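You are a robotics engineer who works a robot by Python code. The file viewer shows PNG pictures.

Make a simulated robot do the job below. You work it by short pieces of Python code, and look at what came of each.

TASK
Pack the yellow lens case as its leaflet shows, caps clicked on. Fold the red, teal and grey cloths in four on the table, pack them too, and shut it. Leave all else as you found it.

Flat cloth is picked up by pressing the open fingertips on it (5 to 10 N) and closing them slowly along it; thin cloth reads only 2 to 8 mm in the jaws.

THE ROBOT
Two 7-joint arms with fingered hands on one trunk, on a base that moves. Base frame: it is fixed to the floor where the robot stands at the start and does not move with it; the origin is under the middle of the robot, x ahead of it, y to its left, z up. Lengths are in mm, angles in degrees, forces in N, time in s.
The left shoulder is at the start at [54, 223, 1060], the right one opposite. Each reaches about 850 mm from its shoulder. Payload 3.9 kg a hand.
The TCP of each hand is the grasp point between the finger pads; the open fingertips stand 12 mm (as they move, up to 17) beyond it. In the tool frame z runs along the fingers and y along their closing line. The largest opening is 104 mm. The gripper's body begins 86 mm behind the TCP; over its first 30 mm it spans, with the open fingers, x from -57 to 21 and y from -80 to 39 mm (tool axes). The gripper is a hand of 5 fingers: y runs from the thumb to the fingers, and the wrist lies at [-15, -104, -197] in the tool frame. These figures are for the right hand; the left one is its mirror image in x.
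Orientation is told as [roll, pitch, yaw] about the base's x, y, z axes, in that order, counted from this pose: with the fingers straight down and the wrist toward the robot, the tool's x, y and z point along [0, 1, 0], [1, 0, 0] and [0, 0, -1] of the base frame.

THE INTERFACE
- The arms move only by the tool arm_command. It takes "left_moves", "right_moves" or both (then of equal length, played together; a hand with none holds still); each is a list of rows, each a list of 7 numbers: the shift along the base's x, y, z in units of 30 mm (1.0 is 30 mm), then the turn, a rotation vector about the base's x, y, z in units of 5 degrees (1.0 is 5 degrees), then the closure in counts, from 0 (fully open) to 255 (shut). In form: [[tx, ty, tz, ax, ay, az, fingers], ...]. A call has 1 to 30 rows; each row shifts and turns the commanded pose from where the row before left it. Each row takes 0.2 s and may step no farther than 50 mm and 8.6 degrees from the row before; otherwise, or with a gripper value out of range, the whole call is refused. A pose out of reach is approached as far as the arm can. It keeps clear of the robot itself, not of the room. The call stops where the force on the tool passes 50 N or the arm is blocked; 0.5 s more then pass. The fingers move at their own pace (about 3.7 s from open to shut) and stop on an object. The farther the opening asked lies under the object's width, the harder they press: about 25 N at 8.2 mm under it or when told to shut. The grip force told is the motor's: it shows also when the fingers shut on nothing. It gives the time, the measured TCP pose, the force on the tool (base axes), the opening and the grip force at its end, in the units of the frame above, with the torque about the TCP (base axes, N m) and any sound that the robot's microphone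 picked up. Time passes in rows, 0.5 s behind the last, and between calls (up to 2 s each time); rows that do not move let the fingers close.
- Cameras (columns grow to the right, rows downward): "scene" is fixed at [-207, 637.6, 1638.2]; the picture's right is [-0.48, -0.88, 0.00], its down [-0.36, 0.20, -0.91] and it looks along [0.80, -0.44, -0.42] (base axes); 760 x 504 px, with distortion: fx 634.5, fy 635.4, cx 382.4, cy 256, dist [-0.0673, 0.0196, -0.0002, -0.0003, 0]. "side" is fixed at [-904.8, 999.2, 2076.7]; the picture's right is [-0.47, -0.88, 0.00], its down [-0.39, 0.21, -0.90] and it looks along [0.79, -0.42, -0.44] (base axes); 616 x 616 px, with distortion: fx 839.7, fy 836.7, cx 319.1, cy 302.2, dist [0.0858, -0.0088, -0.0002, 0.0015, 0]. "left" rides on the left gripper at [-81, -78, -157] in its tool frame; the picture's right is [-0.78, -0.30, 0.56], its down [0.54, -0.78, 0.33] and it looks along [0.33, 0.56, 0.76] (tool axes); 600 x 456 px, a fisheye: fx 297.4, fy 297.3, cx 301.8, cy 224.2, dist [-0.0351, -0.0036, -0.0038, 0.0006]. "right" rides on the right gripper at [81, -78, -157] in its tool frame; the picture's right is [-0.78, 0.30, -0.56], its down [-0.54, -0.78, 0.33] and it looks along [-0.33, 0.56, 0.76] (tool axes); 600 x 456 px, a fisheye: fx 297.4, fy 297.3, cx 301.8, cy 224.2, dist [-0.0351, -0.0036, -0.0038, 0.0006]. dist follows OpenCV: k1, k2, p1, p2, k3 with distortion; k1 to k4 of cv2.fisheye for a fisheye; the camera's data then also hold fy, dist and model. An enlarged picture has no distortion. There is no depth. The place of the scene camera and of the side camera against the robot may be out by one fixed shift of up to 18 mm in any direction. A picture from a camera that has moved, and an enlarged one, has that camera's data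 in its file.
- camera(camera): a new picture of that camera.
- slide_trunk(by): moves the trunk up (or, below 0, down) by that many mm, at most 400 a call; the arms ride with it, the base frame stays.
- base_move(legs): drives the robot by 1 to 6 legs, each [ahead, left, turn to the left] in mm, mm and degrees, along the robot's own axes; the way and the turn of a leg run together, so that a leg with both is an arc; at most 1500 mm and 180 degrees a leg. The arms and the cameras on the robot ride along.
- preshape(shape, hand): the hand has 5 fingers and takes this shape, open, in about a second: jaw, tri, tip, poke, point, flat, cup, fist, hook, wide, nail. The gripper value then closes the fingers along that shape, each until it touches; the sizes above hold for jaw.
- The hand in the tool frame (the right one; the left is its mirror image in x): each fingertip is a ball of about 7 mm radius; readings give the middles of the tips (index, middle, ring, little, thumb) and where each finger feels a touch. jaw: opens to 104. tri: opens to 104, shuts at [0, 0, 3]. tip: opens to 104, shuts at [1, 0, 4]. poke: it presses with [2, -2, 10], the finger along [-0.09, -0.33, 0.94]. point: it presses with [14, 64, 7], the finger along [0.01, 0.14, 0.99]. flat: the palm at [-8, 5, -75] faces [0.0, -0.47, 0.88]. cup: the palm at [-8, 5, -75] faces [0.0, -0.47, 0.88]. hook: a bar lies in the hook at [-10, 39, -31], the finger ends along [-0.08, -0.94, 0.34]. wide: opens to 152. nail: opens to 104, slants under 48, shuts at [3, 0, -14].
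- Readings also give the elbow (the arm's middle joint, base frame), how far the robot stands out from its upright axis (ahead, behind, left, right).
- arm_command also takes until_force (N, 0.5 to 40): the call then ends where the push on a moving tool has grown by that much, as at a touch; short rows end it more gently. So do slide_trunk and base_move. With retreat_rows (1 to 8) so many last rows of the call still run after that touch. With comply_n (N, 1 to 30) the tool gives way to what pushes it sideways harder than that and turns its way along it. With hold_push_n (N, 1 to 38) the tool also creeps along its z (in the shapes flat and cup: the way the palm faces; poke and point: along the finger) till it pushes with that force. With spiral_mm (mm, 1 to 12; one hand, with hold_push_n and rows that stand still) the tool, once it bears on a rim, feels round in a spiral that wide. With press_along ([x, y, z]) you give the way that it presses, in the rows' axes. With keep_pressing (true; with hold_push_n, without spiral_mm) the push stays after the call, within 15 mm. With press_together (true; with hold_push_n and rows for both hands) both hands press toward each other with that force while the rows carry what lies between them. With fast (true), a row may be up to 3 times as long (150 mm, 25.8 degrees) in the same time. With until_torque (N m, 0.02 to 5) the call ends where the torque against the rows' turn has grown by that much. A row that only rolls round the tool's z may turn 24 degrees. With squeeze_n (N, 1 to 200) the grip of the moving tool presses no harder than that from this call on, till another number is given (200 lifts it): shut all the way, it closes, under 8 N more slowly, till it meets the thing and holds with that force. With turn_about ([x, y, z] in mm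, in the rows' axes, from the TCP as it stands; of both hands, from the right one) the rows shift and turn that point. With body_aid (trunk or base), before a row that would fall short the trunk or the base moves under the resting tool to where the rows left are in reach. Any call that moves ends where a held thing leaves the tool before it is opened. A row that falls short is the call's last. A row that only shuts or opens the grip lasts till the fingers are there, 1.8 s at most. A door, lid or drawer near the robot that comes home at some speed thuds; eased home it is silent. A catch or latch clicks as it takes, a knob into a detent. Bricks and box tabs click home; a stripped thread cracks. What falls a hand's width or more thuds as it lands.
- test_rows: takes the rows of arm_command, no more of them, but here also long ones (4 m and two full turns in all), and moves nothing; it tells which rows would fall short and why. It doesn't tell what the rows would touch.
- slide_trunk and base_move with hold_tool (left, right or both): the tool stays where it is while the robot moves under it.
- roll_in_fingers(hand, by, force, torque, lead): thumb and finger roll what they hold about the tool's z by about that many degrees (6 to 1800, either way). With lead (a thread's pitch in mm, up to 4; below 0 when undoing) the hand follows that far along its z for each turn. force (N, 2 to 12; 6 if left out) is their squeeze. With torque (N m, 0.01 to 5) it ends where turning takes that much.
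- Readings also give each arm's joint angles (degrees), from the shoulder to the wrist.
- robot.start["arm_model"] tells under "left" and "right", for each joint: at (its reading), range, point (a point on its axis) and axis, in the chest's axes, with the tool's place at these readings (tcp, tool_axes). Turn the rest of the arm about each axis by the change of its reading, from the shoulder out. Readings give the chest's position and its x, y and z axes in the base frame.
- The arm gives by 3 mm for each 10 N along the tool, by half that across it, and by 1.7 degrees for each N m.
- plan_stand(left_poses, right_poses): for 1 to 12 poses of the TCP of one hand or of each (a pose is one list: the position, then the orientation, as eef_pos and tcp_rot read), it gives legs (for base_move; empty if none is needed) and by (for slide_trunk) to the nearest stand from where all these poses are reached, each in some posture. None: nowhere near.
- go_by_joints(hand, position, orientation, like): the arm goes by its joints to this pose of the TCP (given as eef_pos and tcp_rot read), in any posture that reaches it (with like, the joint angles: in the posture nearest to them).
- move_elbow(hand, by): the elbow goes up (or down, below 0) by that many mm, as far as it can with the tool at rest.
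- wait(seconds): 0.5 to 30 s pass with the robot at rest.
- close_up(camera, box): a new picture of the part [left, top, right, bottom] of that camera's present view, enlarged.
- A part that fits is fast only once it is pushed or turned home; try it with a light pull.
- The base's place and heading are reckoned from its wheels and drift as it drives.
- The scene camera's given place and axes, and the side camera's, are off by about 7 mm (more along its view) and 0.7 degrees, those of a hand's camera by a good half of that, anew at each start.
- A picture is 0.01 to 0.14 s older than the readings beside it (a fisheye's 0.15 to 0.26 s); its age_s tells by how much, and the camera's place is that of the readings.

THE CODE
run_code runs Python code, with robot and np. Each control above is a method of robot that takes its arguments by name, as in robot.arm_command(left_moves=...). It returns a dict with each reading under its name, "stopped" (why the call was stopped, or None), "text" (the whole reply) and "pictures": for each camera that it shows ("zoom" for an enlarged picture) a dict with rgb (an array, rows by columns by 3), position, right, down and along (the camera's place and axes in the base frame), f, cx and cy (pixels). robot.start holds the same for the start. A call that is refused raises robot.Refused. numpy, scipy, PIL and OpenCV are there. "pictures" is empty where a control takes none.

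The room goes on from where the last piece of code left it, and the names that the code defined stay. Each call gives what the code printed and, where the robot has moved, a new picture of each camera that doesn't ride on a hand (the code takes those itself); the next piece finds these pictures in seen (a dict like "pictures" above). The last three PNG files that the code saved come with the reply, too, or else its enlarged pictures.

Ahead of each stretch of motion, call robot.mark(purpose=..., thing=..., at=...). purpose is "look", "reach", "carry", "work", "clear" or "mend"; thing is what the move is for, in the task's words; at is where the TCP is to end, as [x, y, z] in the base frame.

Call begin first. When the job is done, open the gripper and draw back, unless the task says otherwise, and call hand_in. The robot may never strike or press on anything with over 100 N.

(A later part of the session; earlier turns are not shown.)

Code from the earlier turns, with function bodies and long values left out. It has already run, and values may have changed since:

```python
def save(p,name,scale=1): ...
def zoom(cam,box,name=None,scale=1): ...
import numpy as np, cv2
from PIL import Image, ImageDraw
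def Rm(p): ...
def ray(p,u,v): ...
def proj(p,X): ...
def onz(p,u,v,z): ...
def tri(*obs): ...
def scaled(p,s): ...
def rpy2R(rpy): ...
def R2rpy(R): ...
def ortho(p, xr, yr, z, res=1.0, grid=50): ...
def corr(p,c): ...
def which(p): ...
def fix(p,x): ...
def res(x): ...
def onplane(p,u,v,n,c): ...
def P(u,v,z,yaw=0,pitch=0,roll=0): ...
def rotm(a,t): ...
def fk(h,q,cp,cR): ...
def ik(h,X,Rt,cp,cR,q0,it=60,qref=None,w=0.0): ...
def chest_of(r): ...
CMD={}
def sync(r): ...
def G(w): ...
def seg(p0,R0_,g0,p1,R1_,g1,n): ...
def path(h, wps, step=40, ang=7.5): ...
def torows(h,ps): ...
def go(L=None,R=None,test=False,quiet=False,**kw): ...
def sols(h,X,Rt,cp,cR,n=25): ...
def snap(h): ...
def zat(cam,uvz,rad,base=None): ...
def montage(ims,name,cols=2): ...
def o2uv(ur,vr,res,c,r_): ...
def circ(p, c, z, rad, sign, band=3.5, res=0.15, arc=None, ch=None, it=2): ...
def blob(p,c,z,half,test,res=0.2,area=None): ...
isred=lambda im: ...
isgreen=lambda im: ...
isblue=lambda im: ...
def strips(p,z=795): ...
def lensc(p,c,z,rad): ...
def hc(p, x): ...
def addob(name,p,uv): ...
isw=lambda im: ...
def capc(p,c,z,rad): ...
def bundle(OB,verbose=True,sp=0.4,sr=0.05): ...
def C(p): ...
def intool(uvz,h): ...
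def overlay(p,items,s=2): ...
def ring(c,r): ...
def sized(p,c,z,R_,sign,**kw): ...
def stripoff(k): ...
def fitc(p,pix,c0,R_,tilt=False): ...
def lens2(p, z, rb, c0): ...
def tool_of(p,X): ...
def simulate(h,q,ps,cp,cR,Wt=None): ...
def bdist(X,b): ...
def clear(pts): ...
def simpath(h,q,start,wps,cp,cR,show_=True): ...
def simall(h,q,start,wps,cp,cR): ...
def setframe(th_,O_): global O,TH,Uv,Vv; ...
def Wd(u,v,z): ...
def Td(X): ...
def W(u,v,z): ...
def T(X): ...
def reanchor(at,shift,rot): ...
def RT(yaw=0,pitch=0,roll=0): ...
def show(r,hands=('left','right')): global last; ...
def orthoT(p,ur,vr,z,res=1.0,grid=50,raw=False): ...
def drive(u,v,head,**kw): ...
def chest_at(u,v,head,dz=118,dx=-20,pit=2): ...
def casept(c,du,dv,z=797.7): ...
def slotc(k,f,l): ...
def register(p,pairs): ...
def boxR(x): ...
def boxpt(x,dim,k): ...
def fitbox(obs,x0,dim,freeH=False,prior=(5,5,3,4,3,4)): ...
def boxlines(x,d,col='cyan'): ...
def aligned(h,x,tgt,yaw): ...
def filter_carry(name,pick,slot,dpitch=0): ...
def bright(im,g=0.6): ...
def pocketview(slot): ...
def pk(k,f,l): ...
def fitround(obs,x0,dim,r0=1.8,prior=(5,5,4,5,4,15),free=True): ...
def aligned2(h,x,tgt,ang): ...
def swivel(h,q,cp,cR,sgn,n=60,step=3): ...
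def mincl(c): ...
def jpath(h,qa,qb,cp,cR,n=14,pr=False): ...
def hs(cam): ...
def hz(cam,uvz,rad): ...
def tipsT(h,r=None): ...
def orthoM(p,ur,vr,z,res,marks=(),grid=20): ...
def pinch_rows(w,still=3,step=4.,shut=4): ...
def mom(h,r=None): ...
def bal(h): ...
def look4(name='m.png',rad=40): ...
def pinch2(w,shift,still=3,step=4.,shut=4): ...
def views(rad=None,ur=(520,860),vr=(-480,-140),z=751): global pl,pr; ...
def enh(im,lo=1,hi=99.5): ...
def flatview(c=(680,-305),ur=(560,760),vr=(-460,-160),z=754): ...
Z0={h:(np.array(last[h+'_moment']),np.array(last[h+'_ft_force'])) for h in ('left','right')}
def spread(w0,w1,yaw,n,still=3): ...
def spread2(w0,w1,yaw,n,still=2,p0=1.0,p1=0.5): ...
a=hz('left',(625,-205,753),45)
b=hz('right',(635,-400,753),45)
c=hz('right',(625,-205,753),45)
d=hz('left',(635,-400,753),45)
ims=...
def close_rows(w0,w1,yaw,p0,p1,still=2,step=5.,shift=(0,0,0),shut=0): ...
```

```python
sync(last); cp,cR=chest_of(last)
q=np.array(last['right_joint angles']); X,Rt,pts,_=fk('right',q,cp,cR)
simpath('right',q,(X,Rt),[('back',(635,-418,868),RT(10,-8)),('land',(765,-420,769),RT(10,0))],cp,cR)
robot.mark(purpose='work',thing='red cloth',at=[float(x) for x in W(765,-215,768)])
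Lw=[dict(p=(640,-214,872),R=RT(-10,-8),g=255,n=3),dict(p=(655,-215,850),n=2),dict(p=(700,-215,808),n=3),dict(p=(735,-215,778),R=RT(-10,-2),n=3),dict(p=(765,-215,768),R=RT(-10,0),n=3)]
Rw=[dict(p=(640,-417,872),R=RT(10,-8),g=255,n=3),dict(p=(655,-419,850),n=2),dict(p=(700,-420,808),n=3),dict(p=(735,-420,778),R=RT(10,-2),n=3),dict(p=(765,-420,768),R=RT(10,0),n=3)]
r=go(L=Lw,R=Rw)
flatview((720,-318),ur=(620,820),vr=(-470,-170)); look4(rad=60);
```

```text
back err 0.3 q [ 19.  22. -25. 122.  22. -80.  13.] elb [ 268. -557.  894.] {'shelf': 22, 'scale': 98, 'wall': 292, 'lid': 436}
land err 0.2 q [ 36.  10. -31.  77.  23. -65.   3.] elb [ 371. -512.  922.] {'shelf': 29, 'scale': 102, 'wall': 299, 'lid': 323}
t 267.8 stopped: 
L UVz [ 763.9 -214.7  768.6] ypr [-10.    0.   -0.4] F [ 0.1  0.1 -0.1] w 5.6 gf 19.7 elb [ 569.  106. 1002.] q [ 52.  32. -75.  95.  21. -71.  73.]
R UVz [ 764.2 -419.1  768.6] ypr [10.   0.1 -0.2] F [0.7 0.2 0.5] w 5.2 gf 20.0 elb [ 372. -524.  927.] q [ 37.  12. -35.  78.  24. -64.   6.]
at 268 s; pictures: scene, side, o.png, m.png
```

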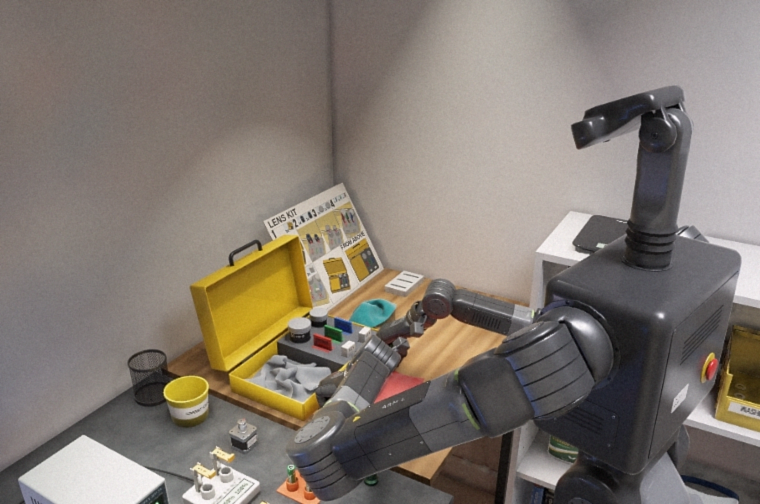

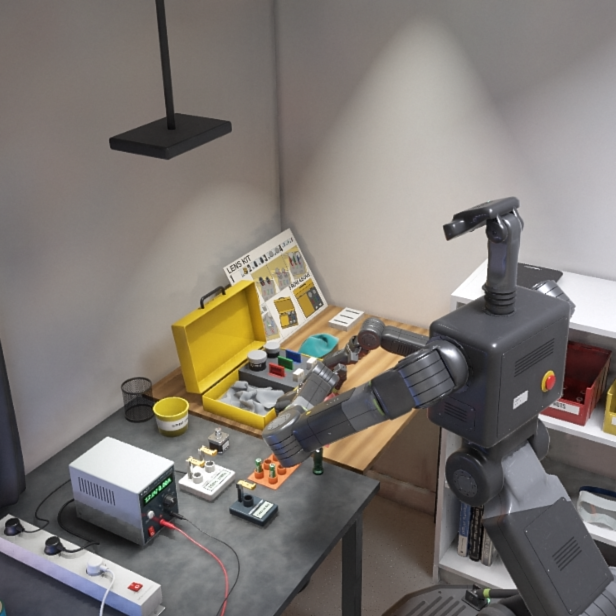

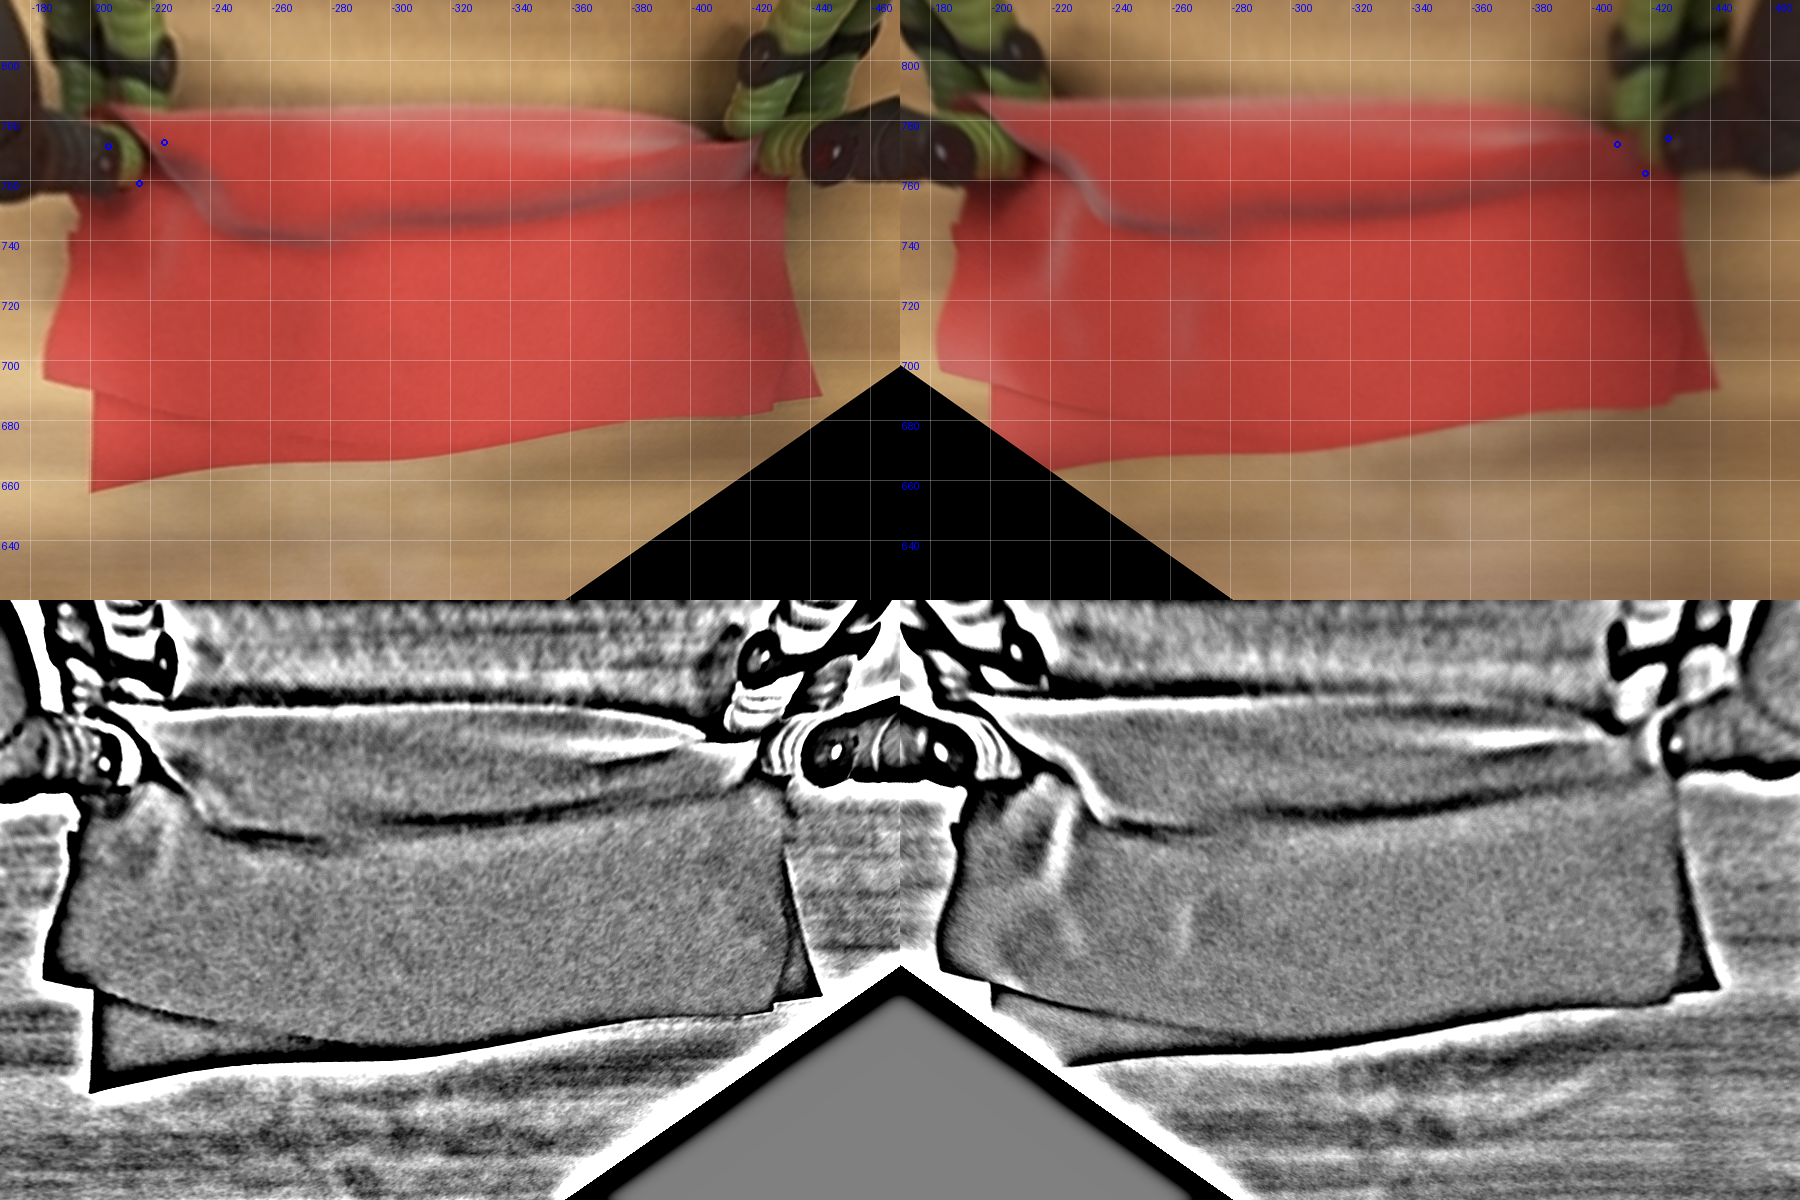

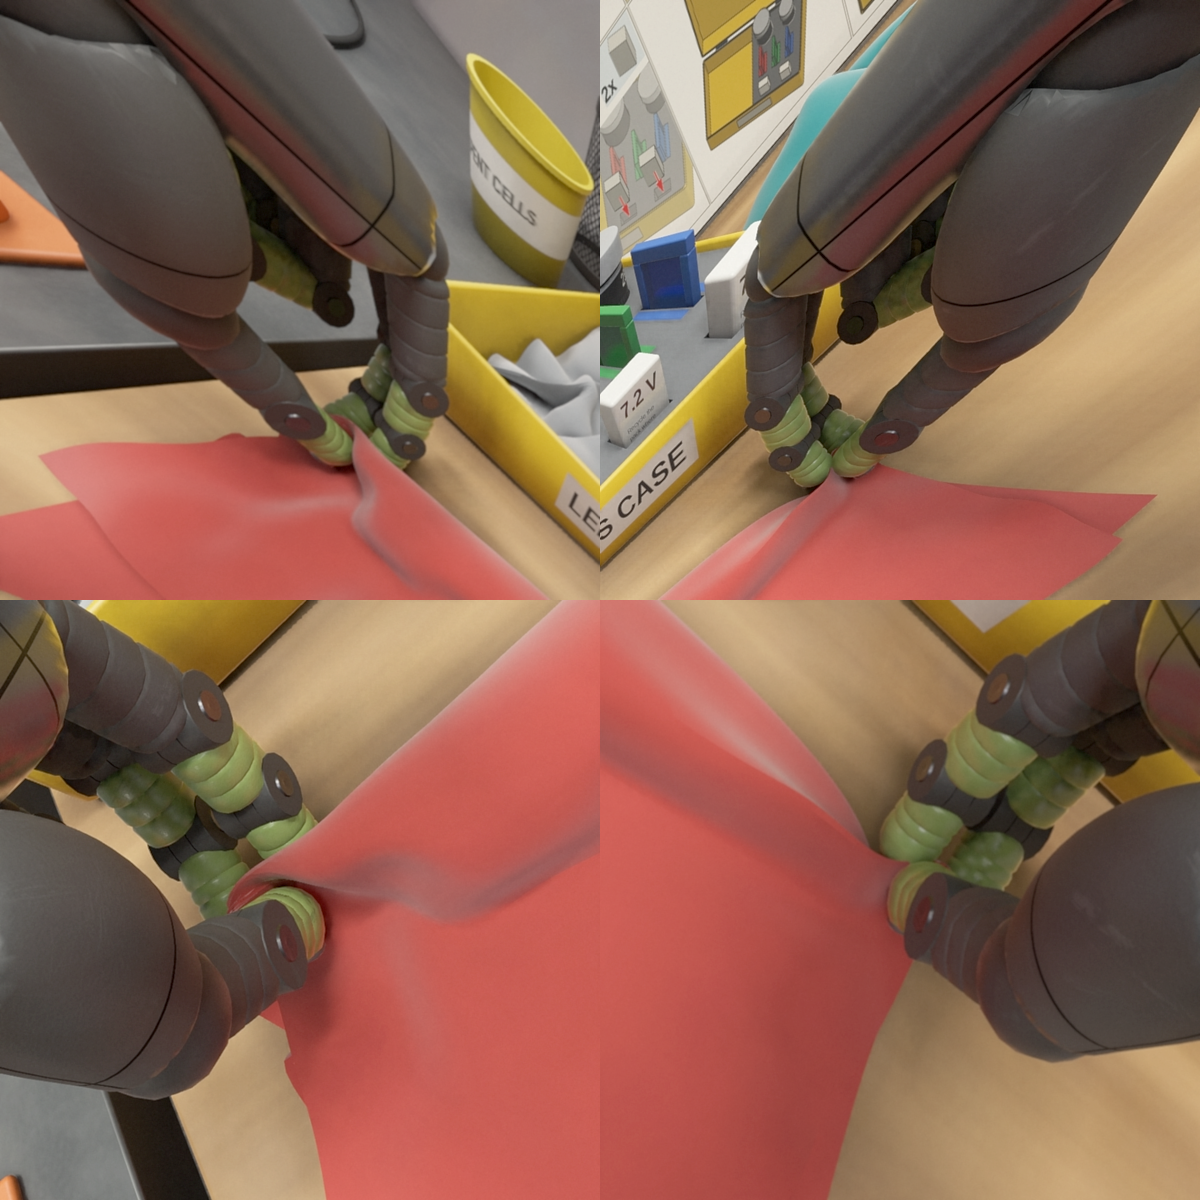

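```python
r=go(L=[dict(p=(778,-215,795),R=RT(-10,-22),g=255,n=3)],R=[dict(p=(778,-420,795),R=RT(10,-22),g=255,n=3)])
look4(rad=55); 
a=zat('scene',(778,-320,775),140); b=zat('side',(778,-320,775),140)
montage([Image.fromarray(a['rgb']),Image.fromarray(b['rgb'])],'s.png',2)
```

```text
t 269.9 stopped: 
L UVz [ 776.8 -215.   794.2] ypr [-10.  -22.   -0.2] F [ 0.2  0.6 -0.2] w 5.6 gf 19.9 elb [550. 124. 987.] q [ 47.  34. -78. 102.  -8. -70.  86.]
R UVz [ 777.9 -419.9  795.3] ypr [  9.9 -21.8  -0.1] F [0.5 0.5 0.4] w 5.2 gf 20.1 elb [ 319. -531.  901.] q [ 27.  16. -31.  87.  20. -42.   7.]
at 271 s; pictures: scene, side, m.png, s.png
```

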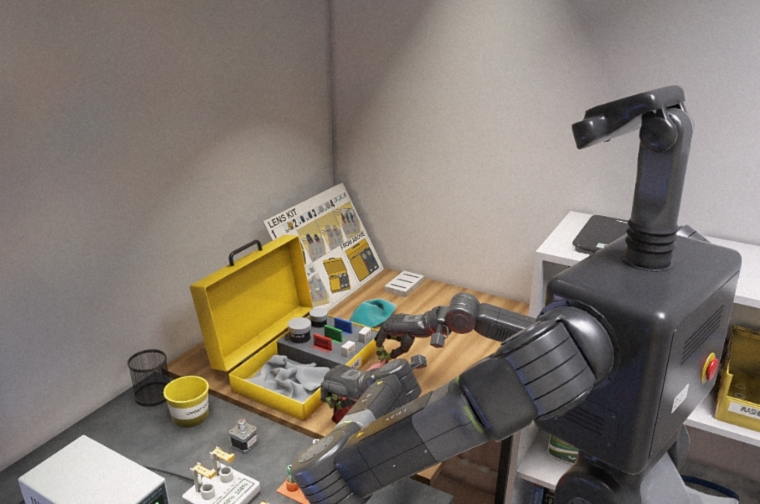

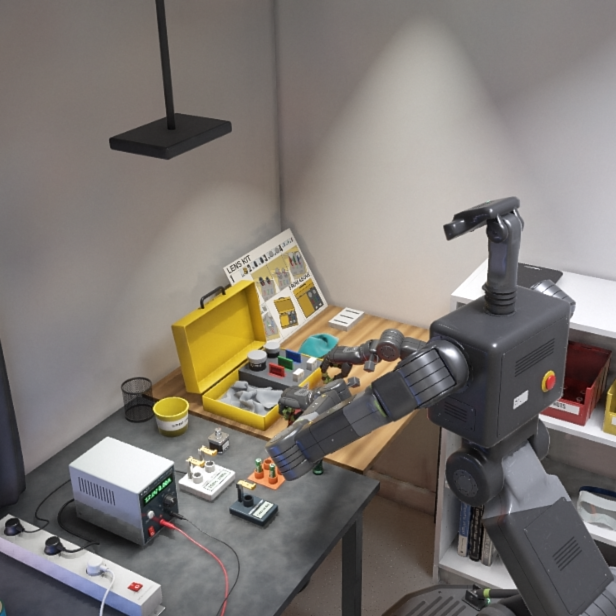

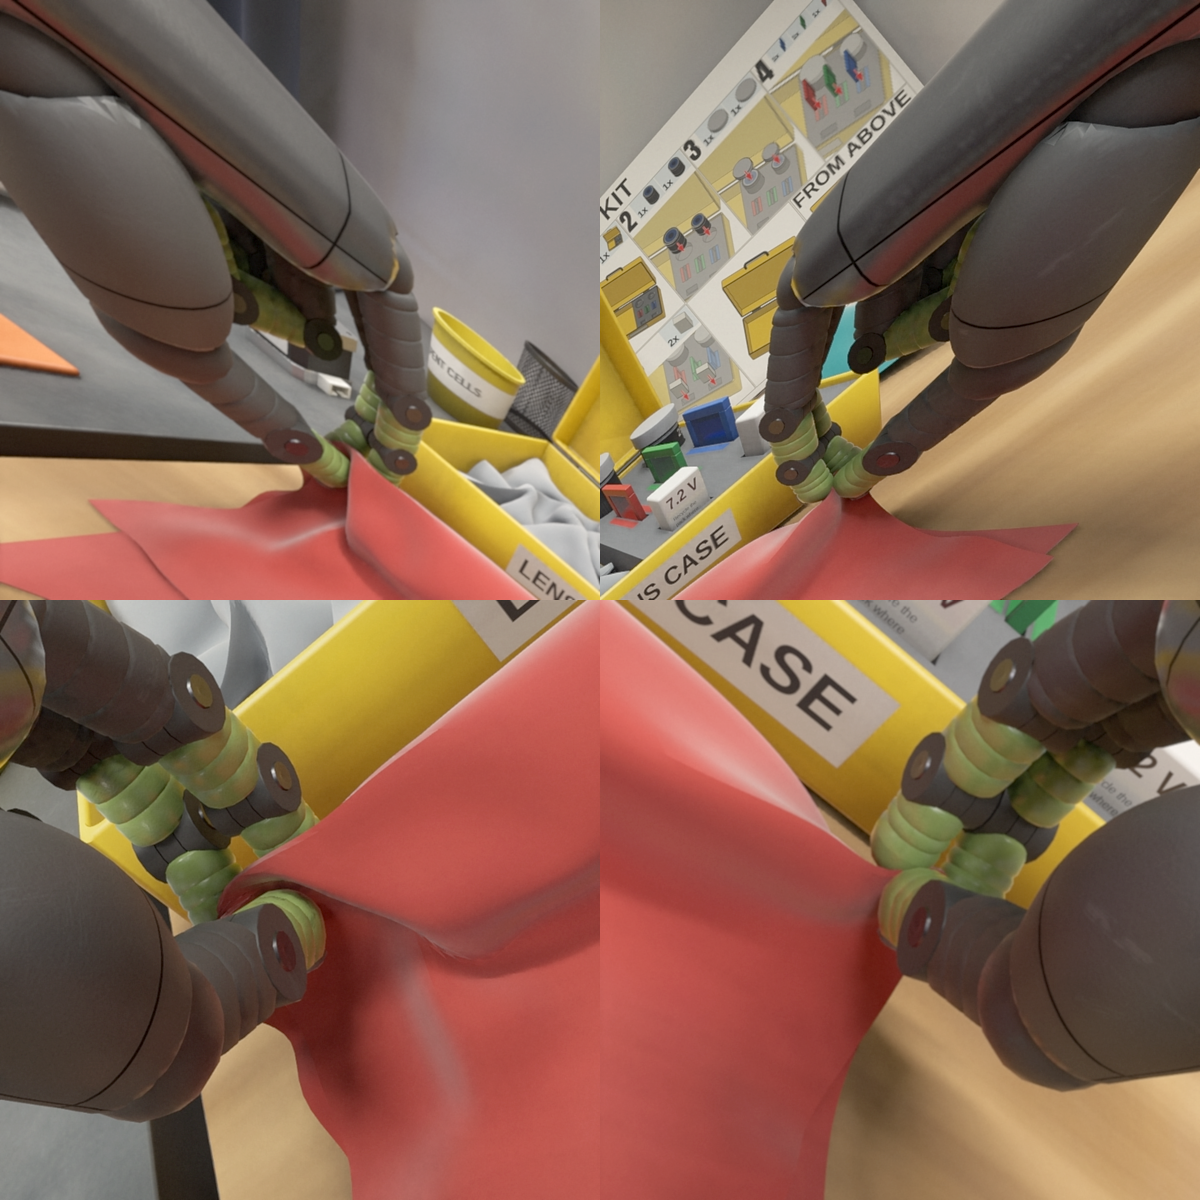

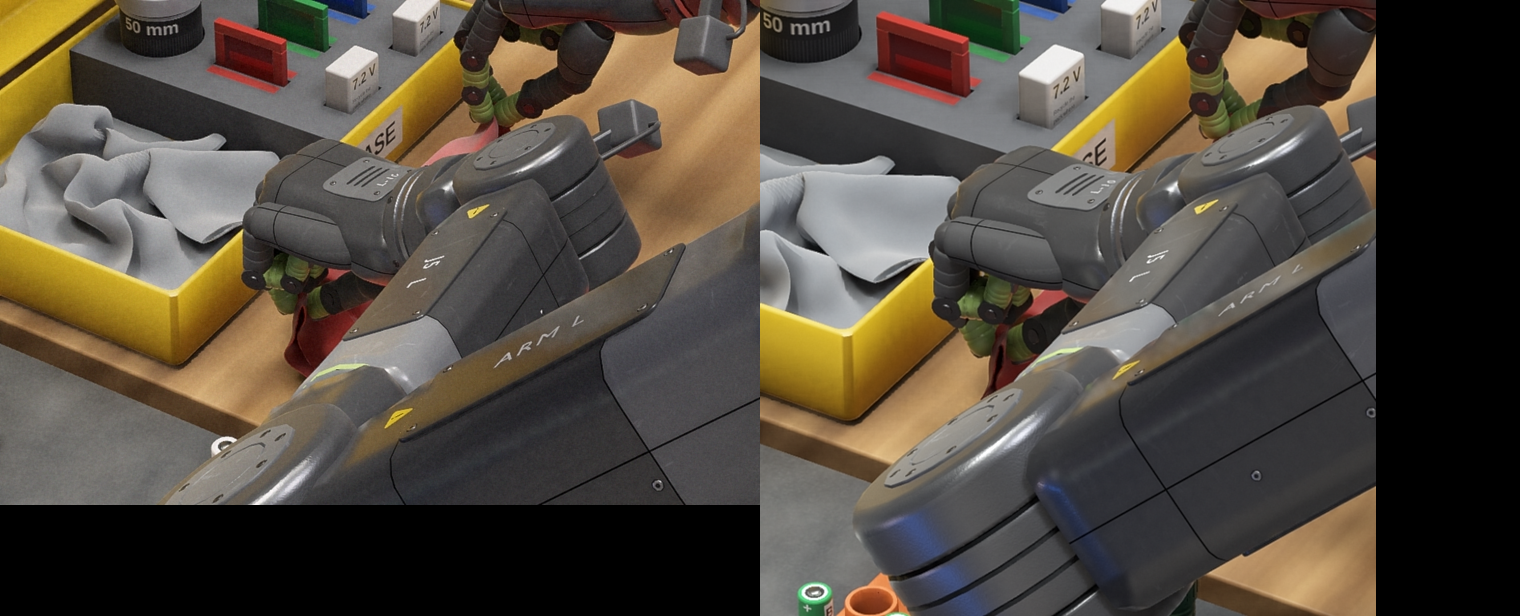

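```python
a=zat('scene',(775,-200,775),50); b=zat('side',(775,-200,775),50)
montage([Image.fromarray(np.clip(255*(p['rgb']/255.)**0.55,0,255).astype(np.uint8)) for p in (a,b)],'s.png',2)
```

```text
at 271 s; pictures: s.png
```

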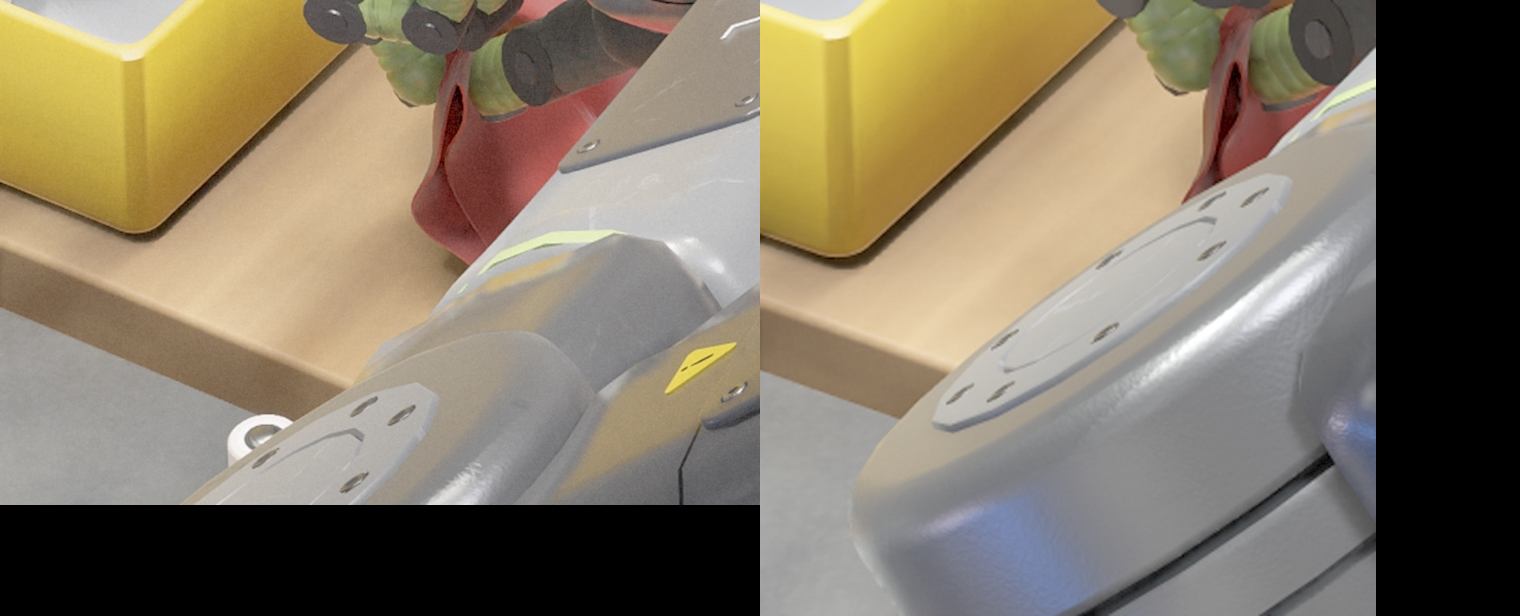

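```python
robot.mark(purpose='clear',thing='red cloth',at=[float(x) for x in W(760,-250,860)])
Lw=[dict(p=(782,-215,773),R=RT(-10,-18),g=255,n=2),dict(p=(786,-215,774),g=G(36),n=5),dict(p=(780,-215,810),R=RT(-14,-12),g=G(50),n=3),dict(p=(745,-240,865),R=RT(-50,0),g=G(80),n=6)]
Rw=[dict(p=(782,-420,773),R=RT(10,-18),g=255,n=2),dict(p=(786,-420,774),g=G(36),n=5),dict(p=(780,-425,810),R=RT(8,-14),g=G(50),n=3),dict(p=(770,-500,880),R=RT(-10,-15),g=G(50),n=6)]
q=np.array(last['right_joint angles']); X,Rt,pts,_=fk('right',q,cp,cR)
simpath('right',q,(X,Rt),[('away',(770,-500,880),RT(-10,-15))],cp,cR)
r=go(L=Lw,R=Rw)
flatview((750,-318),ur=(650,850),vr=(-470,-170))
montage([Image.fromarray(hz(h,(750,-318,755),150)['rgb']) for h in ('left','right')]+[Image.fromarray(zat(c,(750,-318,755),140)['rgb']) for c in ('scene','side')],'m.png',2)
```

```text
away err 0.0 q [ 32.  15. -23.  96.   8. -69.  20.] elb [ 347. -536.  916.] {'shelf': 43, 'scale': 104, 'wall': 313, 'lid': 360}
t 275.1 stopped: 
L UVz [ 743.6 -240.6  865.4] ypr [-50.1  -0.1  -0.4] F [0.8 0.4 0.5] w 79.1 gf 0.0 elb [ 597.  139. 1083.] q [ 69.  40. -81. 102.  53. -55.  33.]
R UVz [ 769.3 -501.   880.8] ypr [-10.2 -15.   -0.3] F [0.1 0.  0. ] w 47.9 gf 0.1 elb [ 345. -542.  920.] q [ 32.  16. -24.  97.   9. -70.  22.]
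at 275 s; pictures: scene, side, o.png, m.png
```

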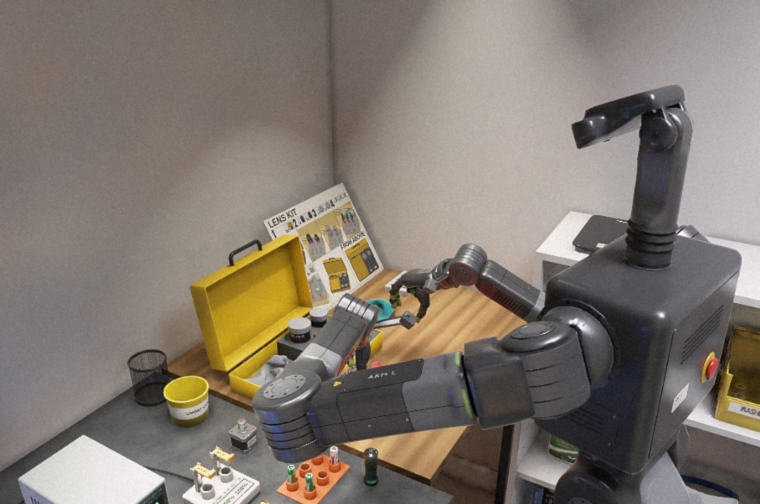

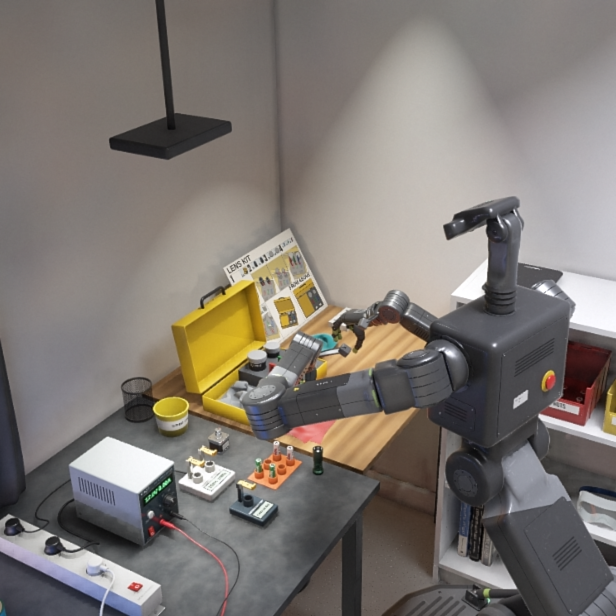

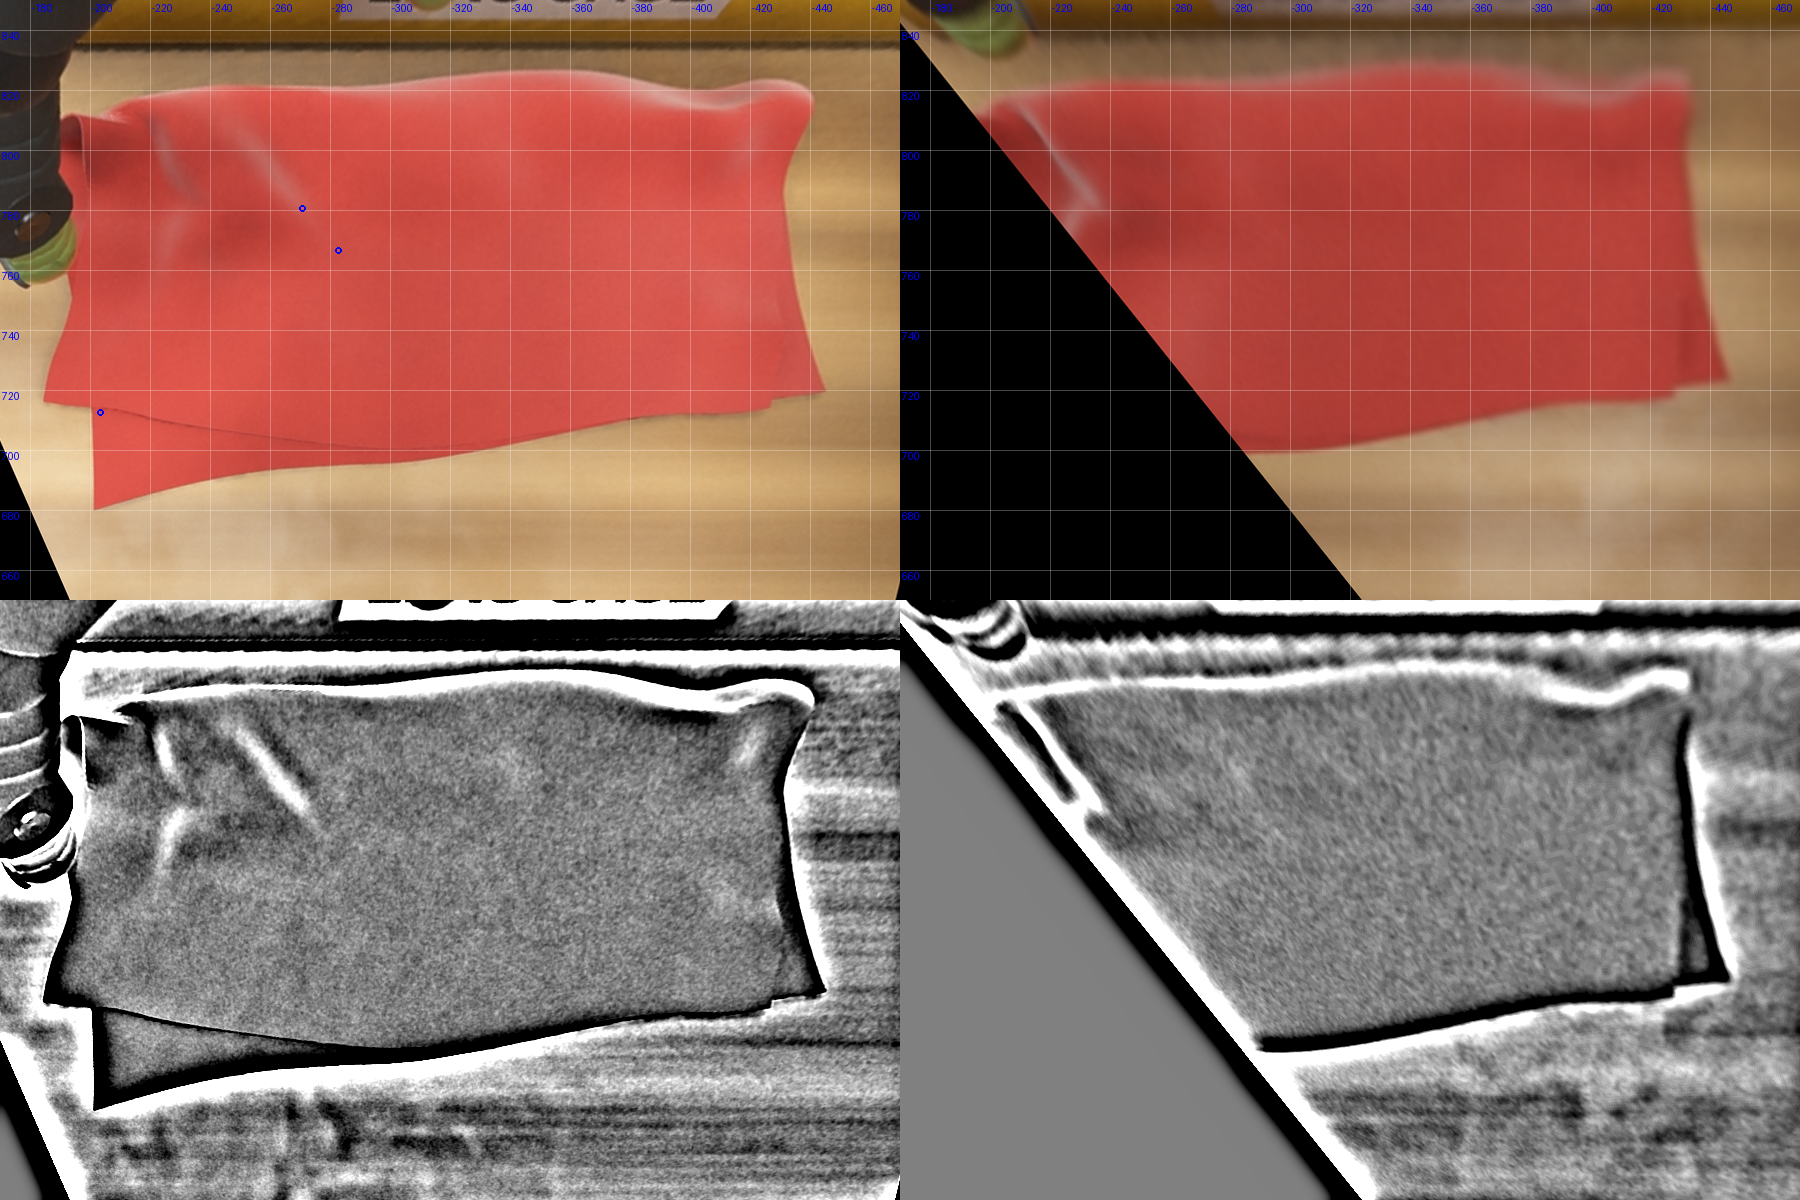

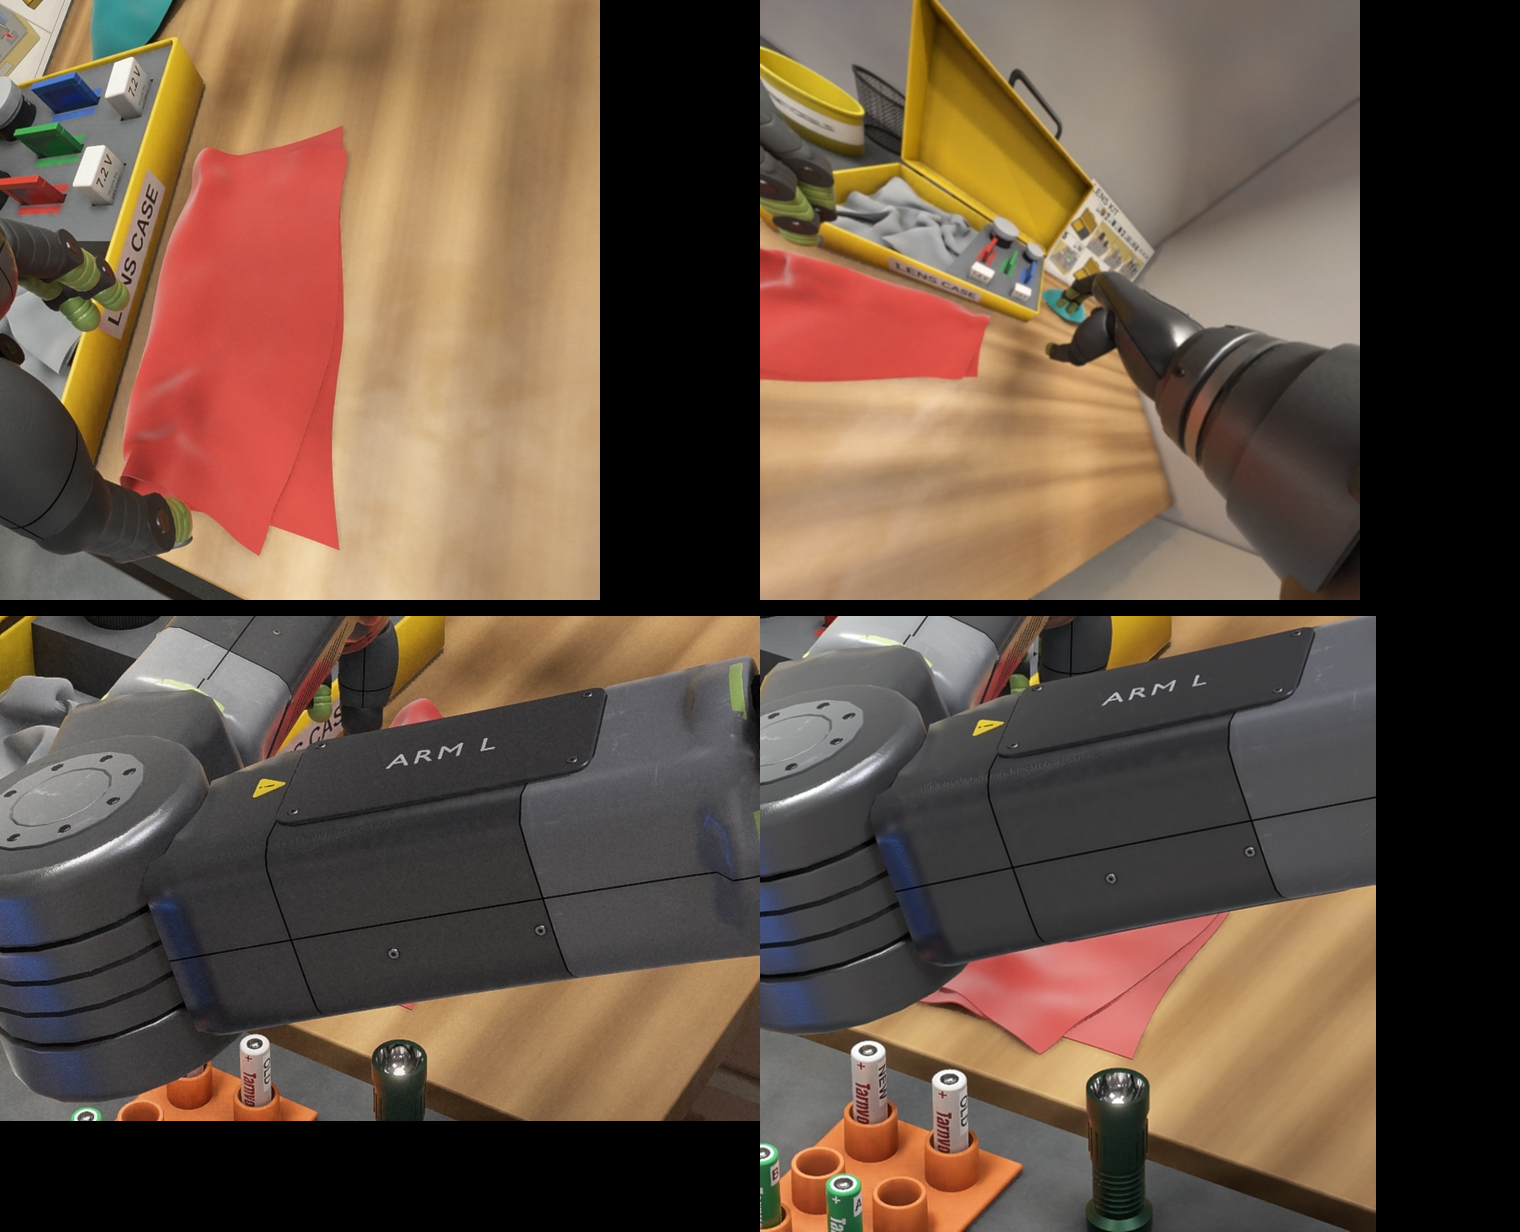

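```python
sync(last)
robot.mark(purpose='reach',thing='red cloth',at=[float(x) for x in W(760,-315,762)])
Lw=[dict(p=(760,-315,805),R=RT(-86,-0.7),g=G(70),n=5),dict(p=(760,-315,766),n=3)]
r=go(L=Lw)
Z0['left']=(np.array(last['left_moment']),np.array(last['left_ft_force']))
r=go(L=[dict(n=4,g=G(70))],hold_push_n=8,keep_pressing=True); bal('left'); print(tipsT('left')[[0,1,4]])
```

```text
t 277.4 stopped: 
L UVz [ 760.3 -314.7  765.5] ypr [-86.   -0.4  -0. ] F [1.2 0.2 0.8] w 71.8 gf 0.1 elb [ 606.   38. 1041.] q [ 64.  21. -83.  66.  90. -44. -37.]
t 278.6 stopped: 
L UVz [ 761.  -315.6  762.1] ypr [-86.   -0.6   0.2] F [0.8 0.4 7.9] w 71.4 gf 0.0 elb [ 605.   36. 1038.] q [ 64.  21. -83.  65.  90. -44. -38.]
left F [-0.3  0.2  7.1] M [0.132, -0.035, 0.03] load centre dU,dV 4.9 18.5 tips [[-8.8, 42.3, 3.9], [8.8, 41.8, 4.2], [0.3, -43.7, 2.9]] z [758.6 758.4 758.7]
[[ 755.2 -358.4  758.6]
 [ 772.7 -356.7  758.4]
 [ 758.2 -272.   758.7]]
at 279 s; pictures: scene, side
```

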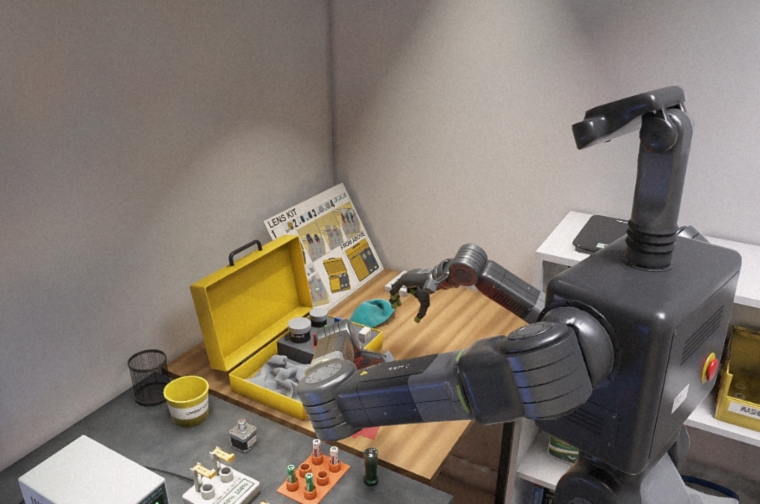

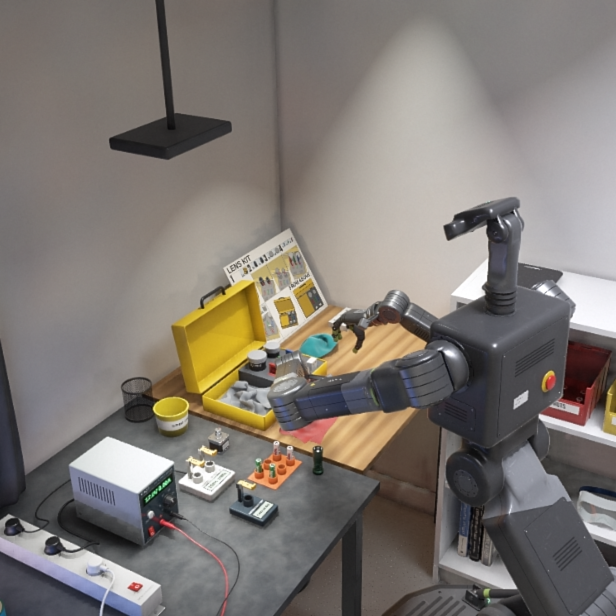

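```python
sync(last); CMD['left']['R']=RT(-86,-0.7)
robot.mark(purpose='work',thing='red cloth',at=[float(x) for x in W(761,-315,762)])
r=go(L=close_rows(70,14,-86,-0.4,0.1,still=1,step=4.3,shut=4),hold_push_n=8,squeeze_n=20)
def view1(h,c,rad=140,ur=(650,850),vr=(-470,-170),z=754):
    o='right' if h=='left' else 'left'
    a=hz(h,c,rad); b=hz(o,c,rad); res=(vr[1]-vr[0])/900
    montage([orthoM(a,ur,vr,z,res,tipsT(h)[[0,1,4]]),orthoM(b,ur,vr,z,res,tipsT(h)[[0,1,4]])],'o.png',2)
    t=T(last[h+'_eef_pos'])
    montage([Image.fromarray(np.clip(255*(p['rgb']/255.)**0.8,0,255).astype(np.uint8)) for p in (a,b,hz(h,t,55),hz(o,t,70))],'m.png',2)
view1('left',(760,-315,760))
```

```text
t 285.8 stopped: 
L UVz [ 761.4 -316.8  761.2] ypr [-85.9  -0.2   0.2] F [ 1.5 -0.6  8.3] w 11.2 gf 19.9 elb [ 606.   34. 1038.] q [ 64.  20. -83.  64.  90. -44. -38.]
at 286 s; pictures: scene, side, o.png, m.png
```

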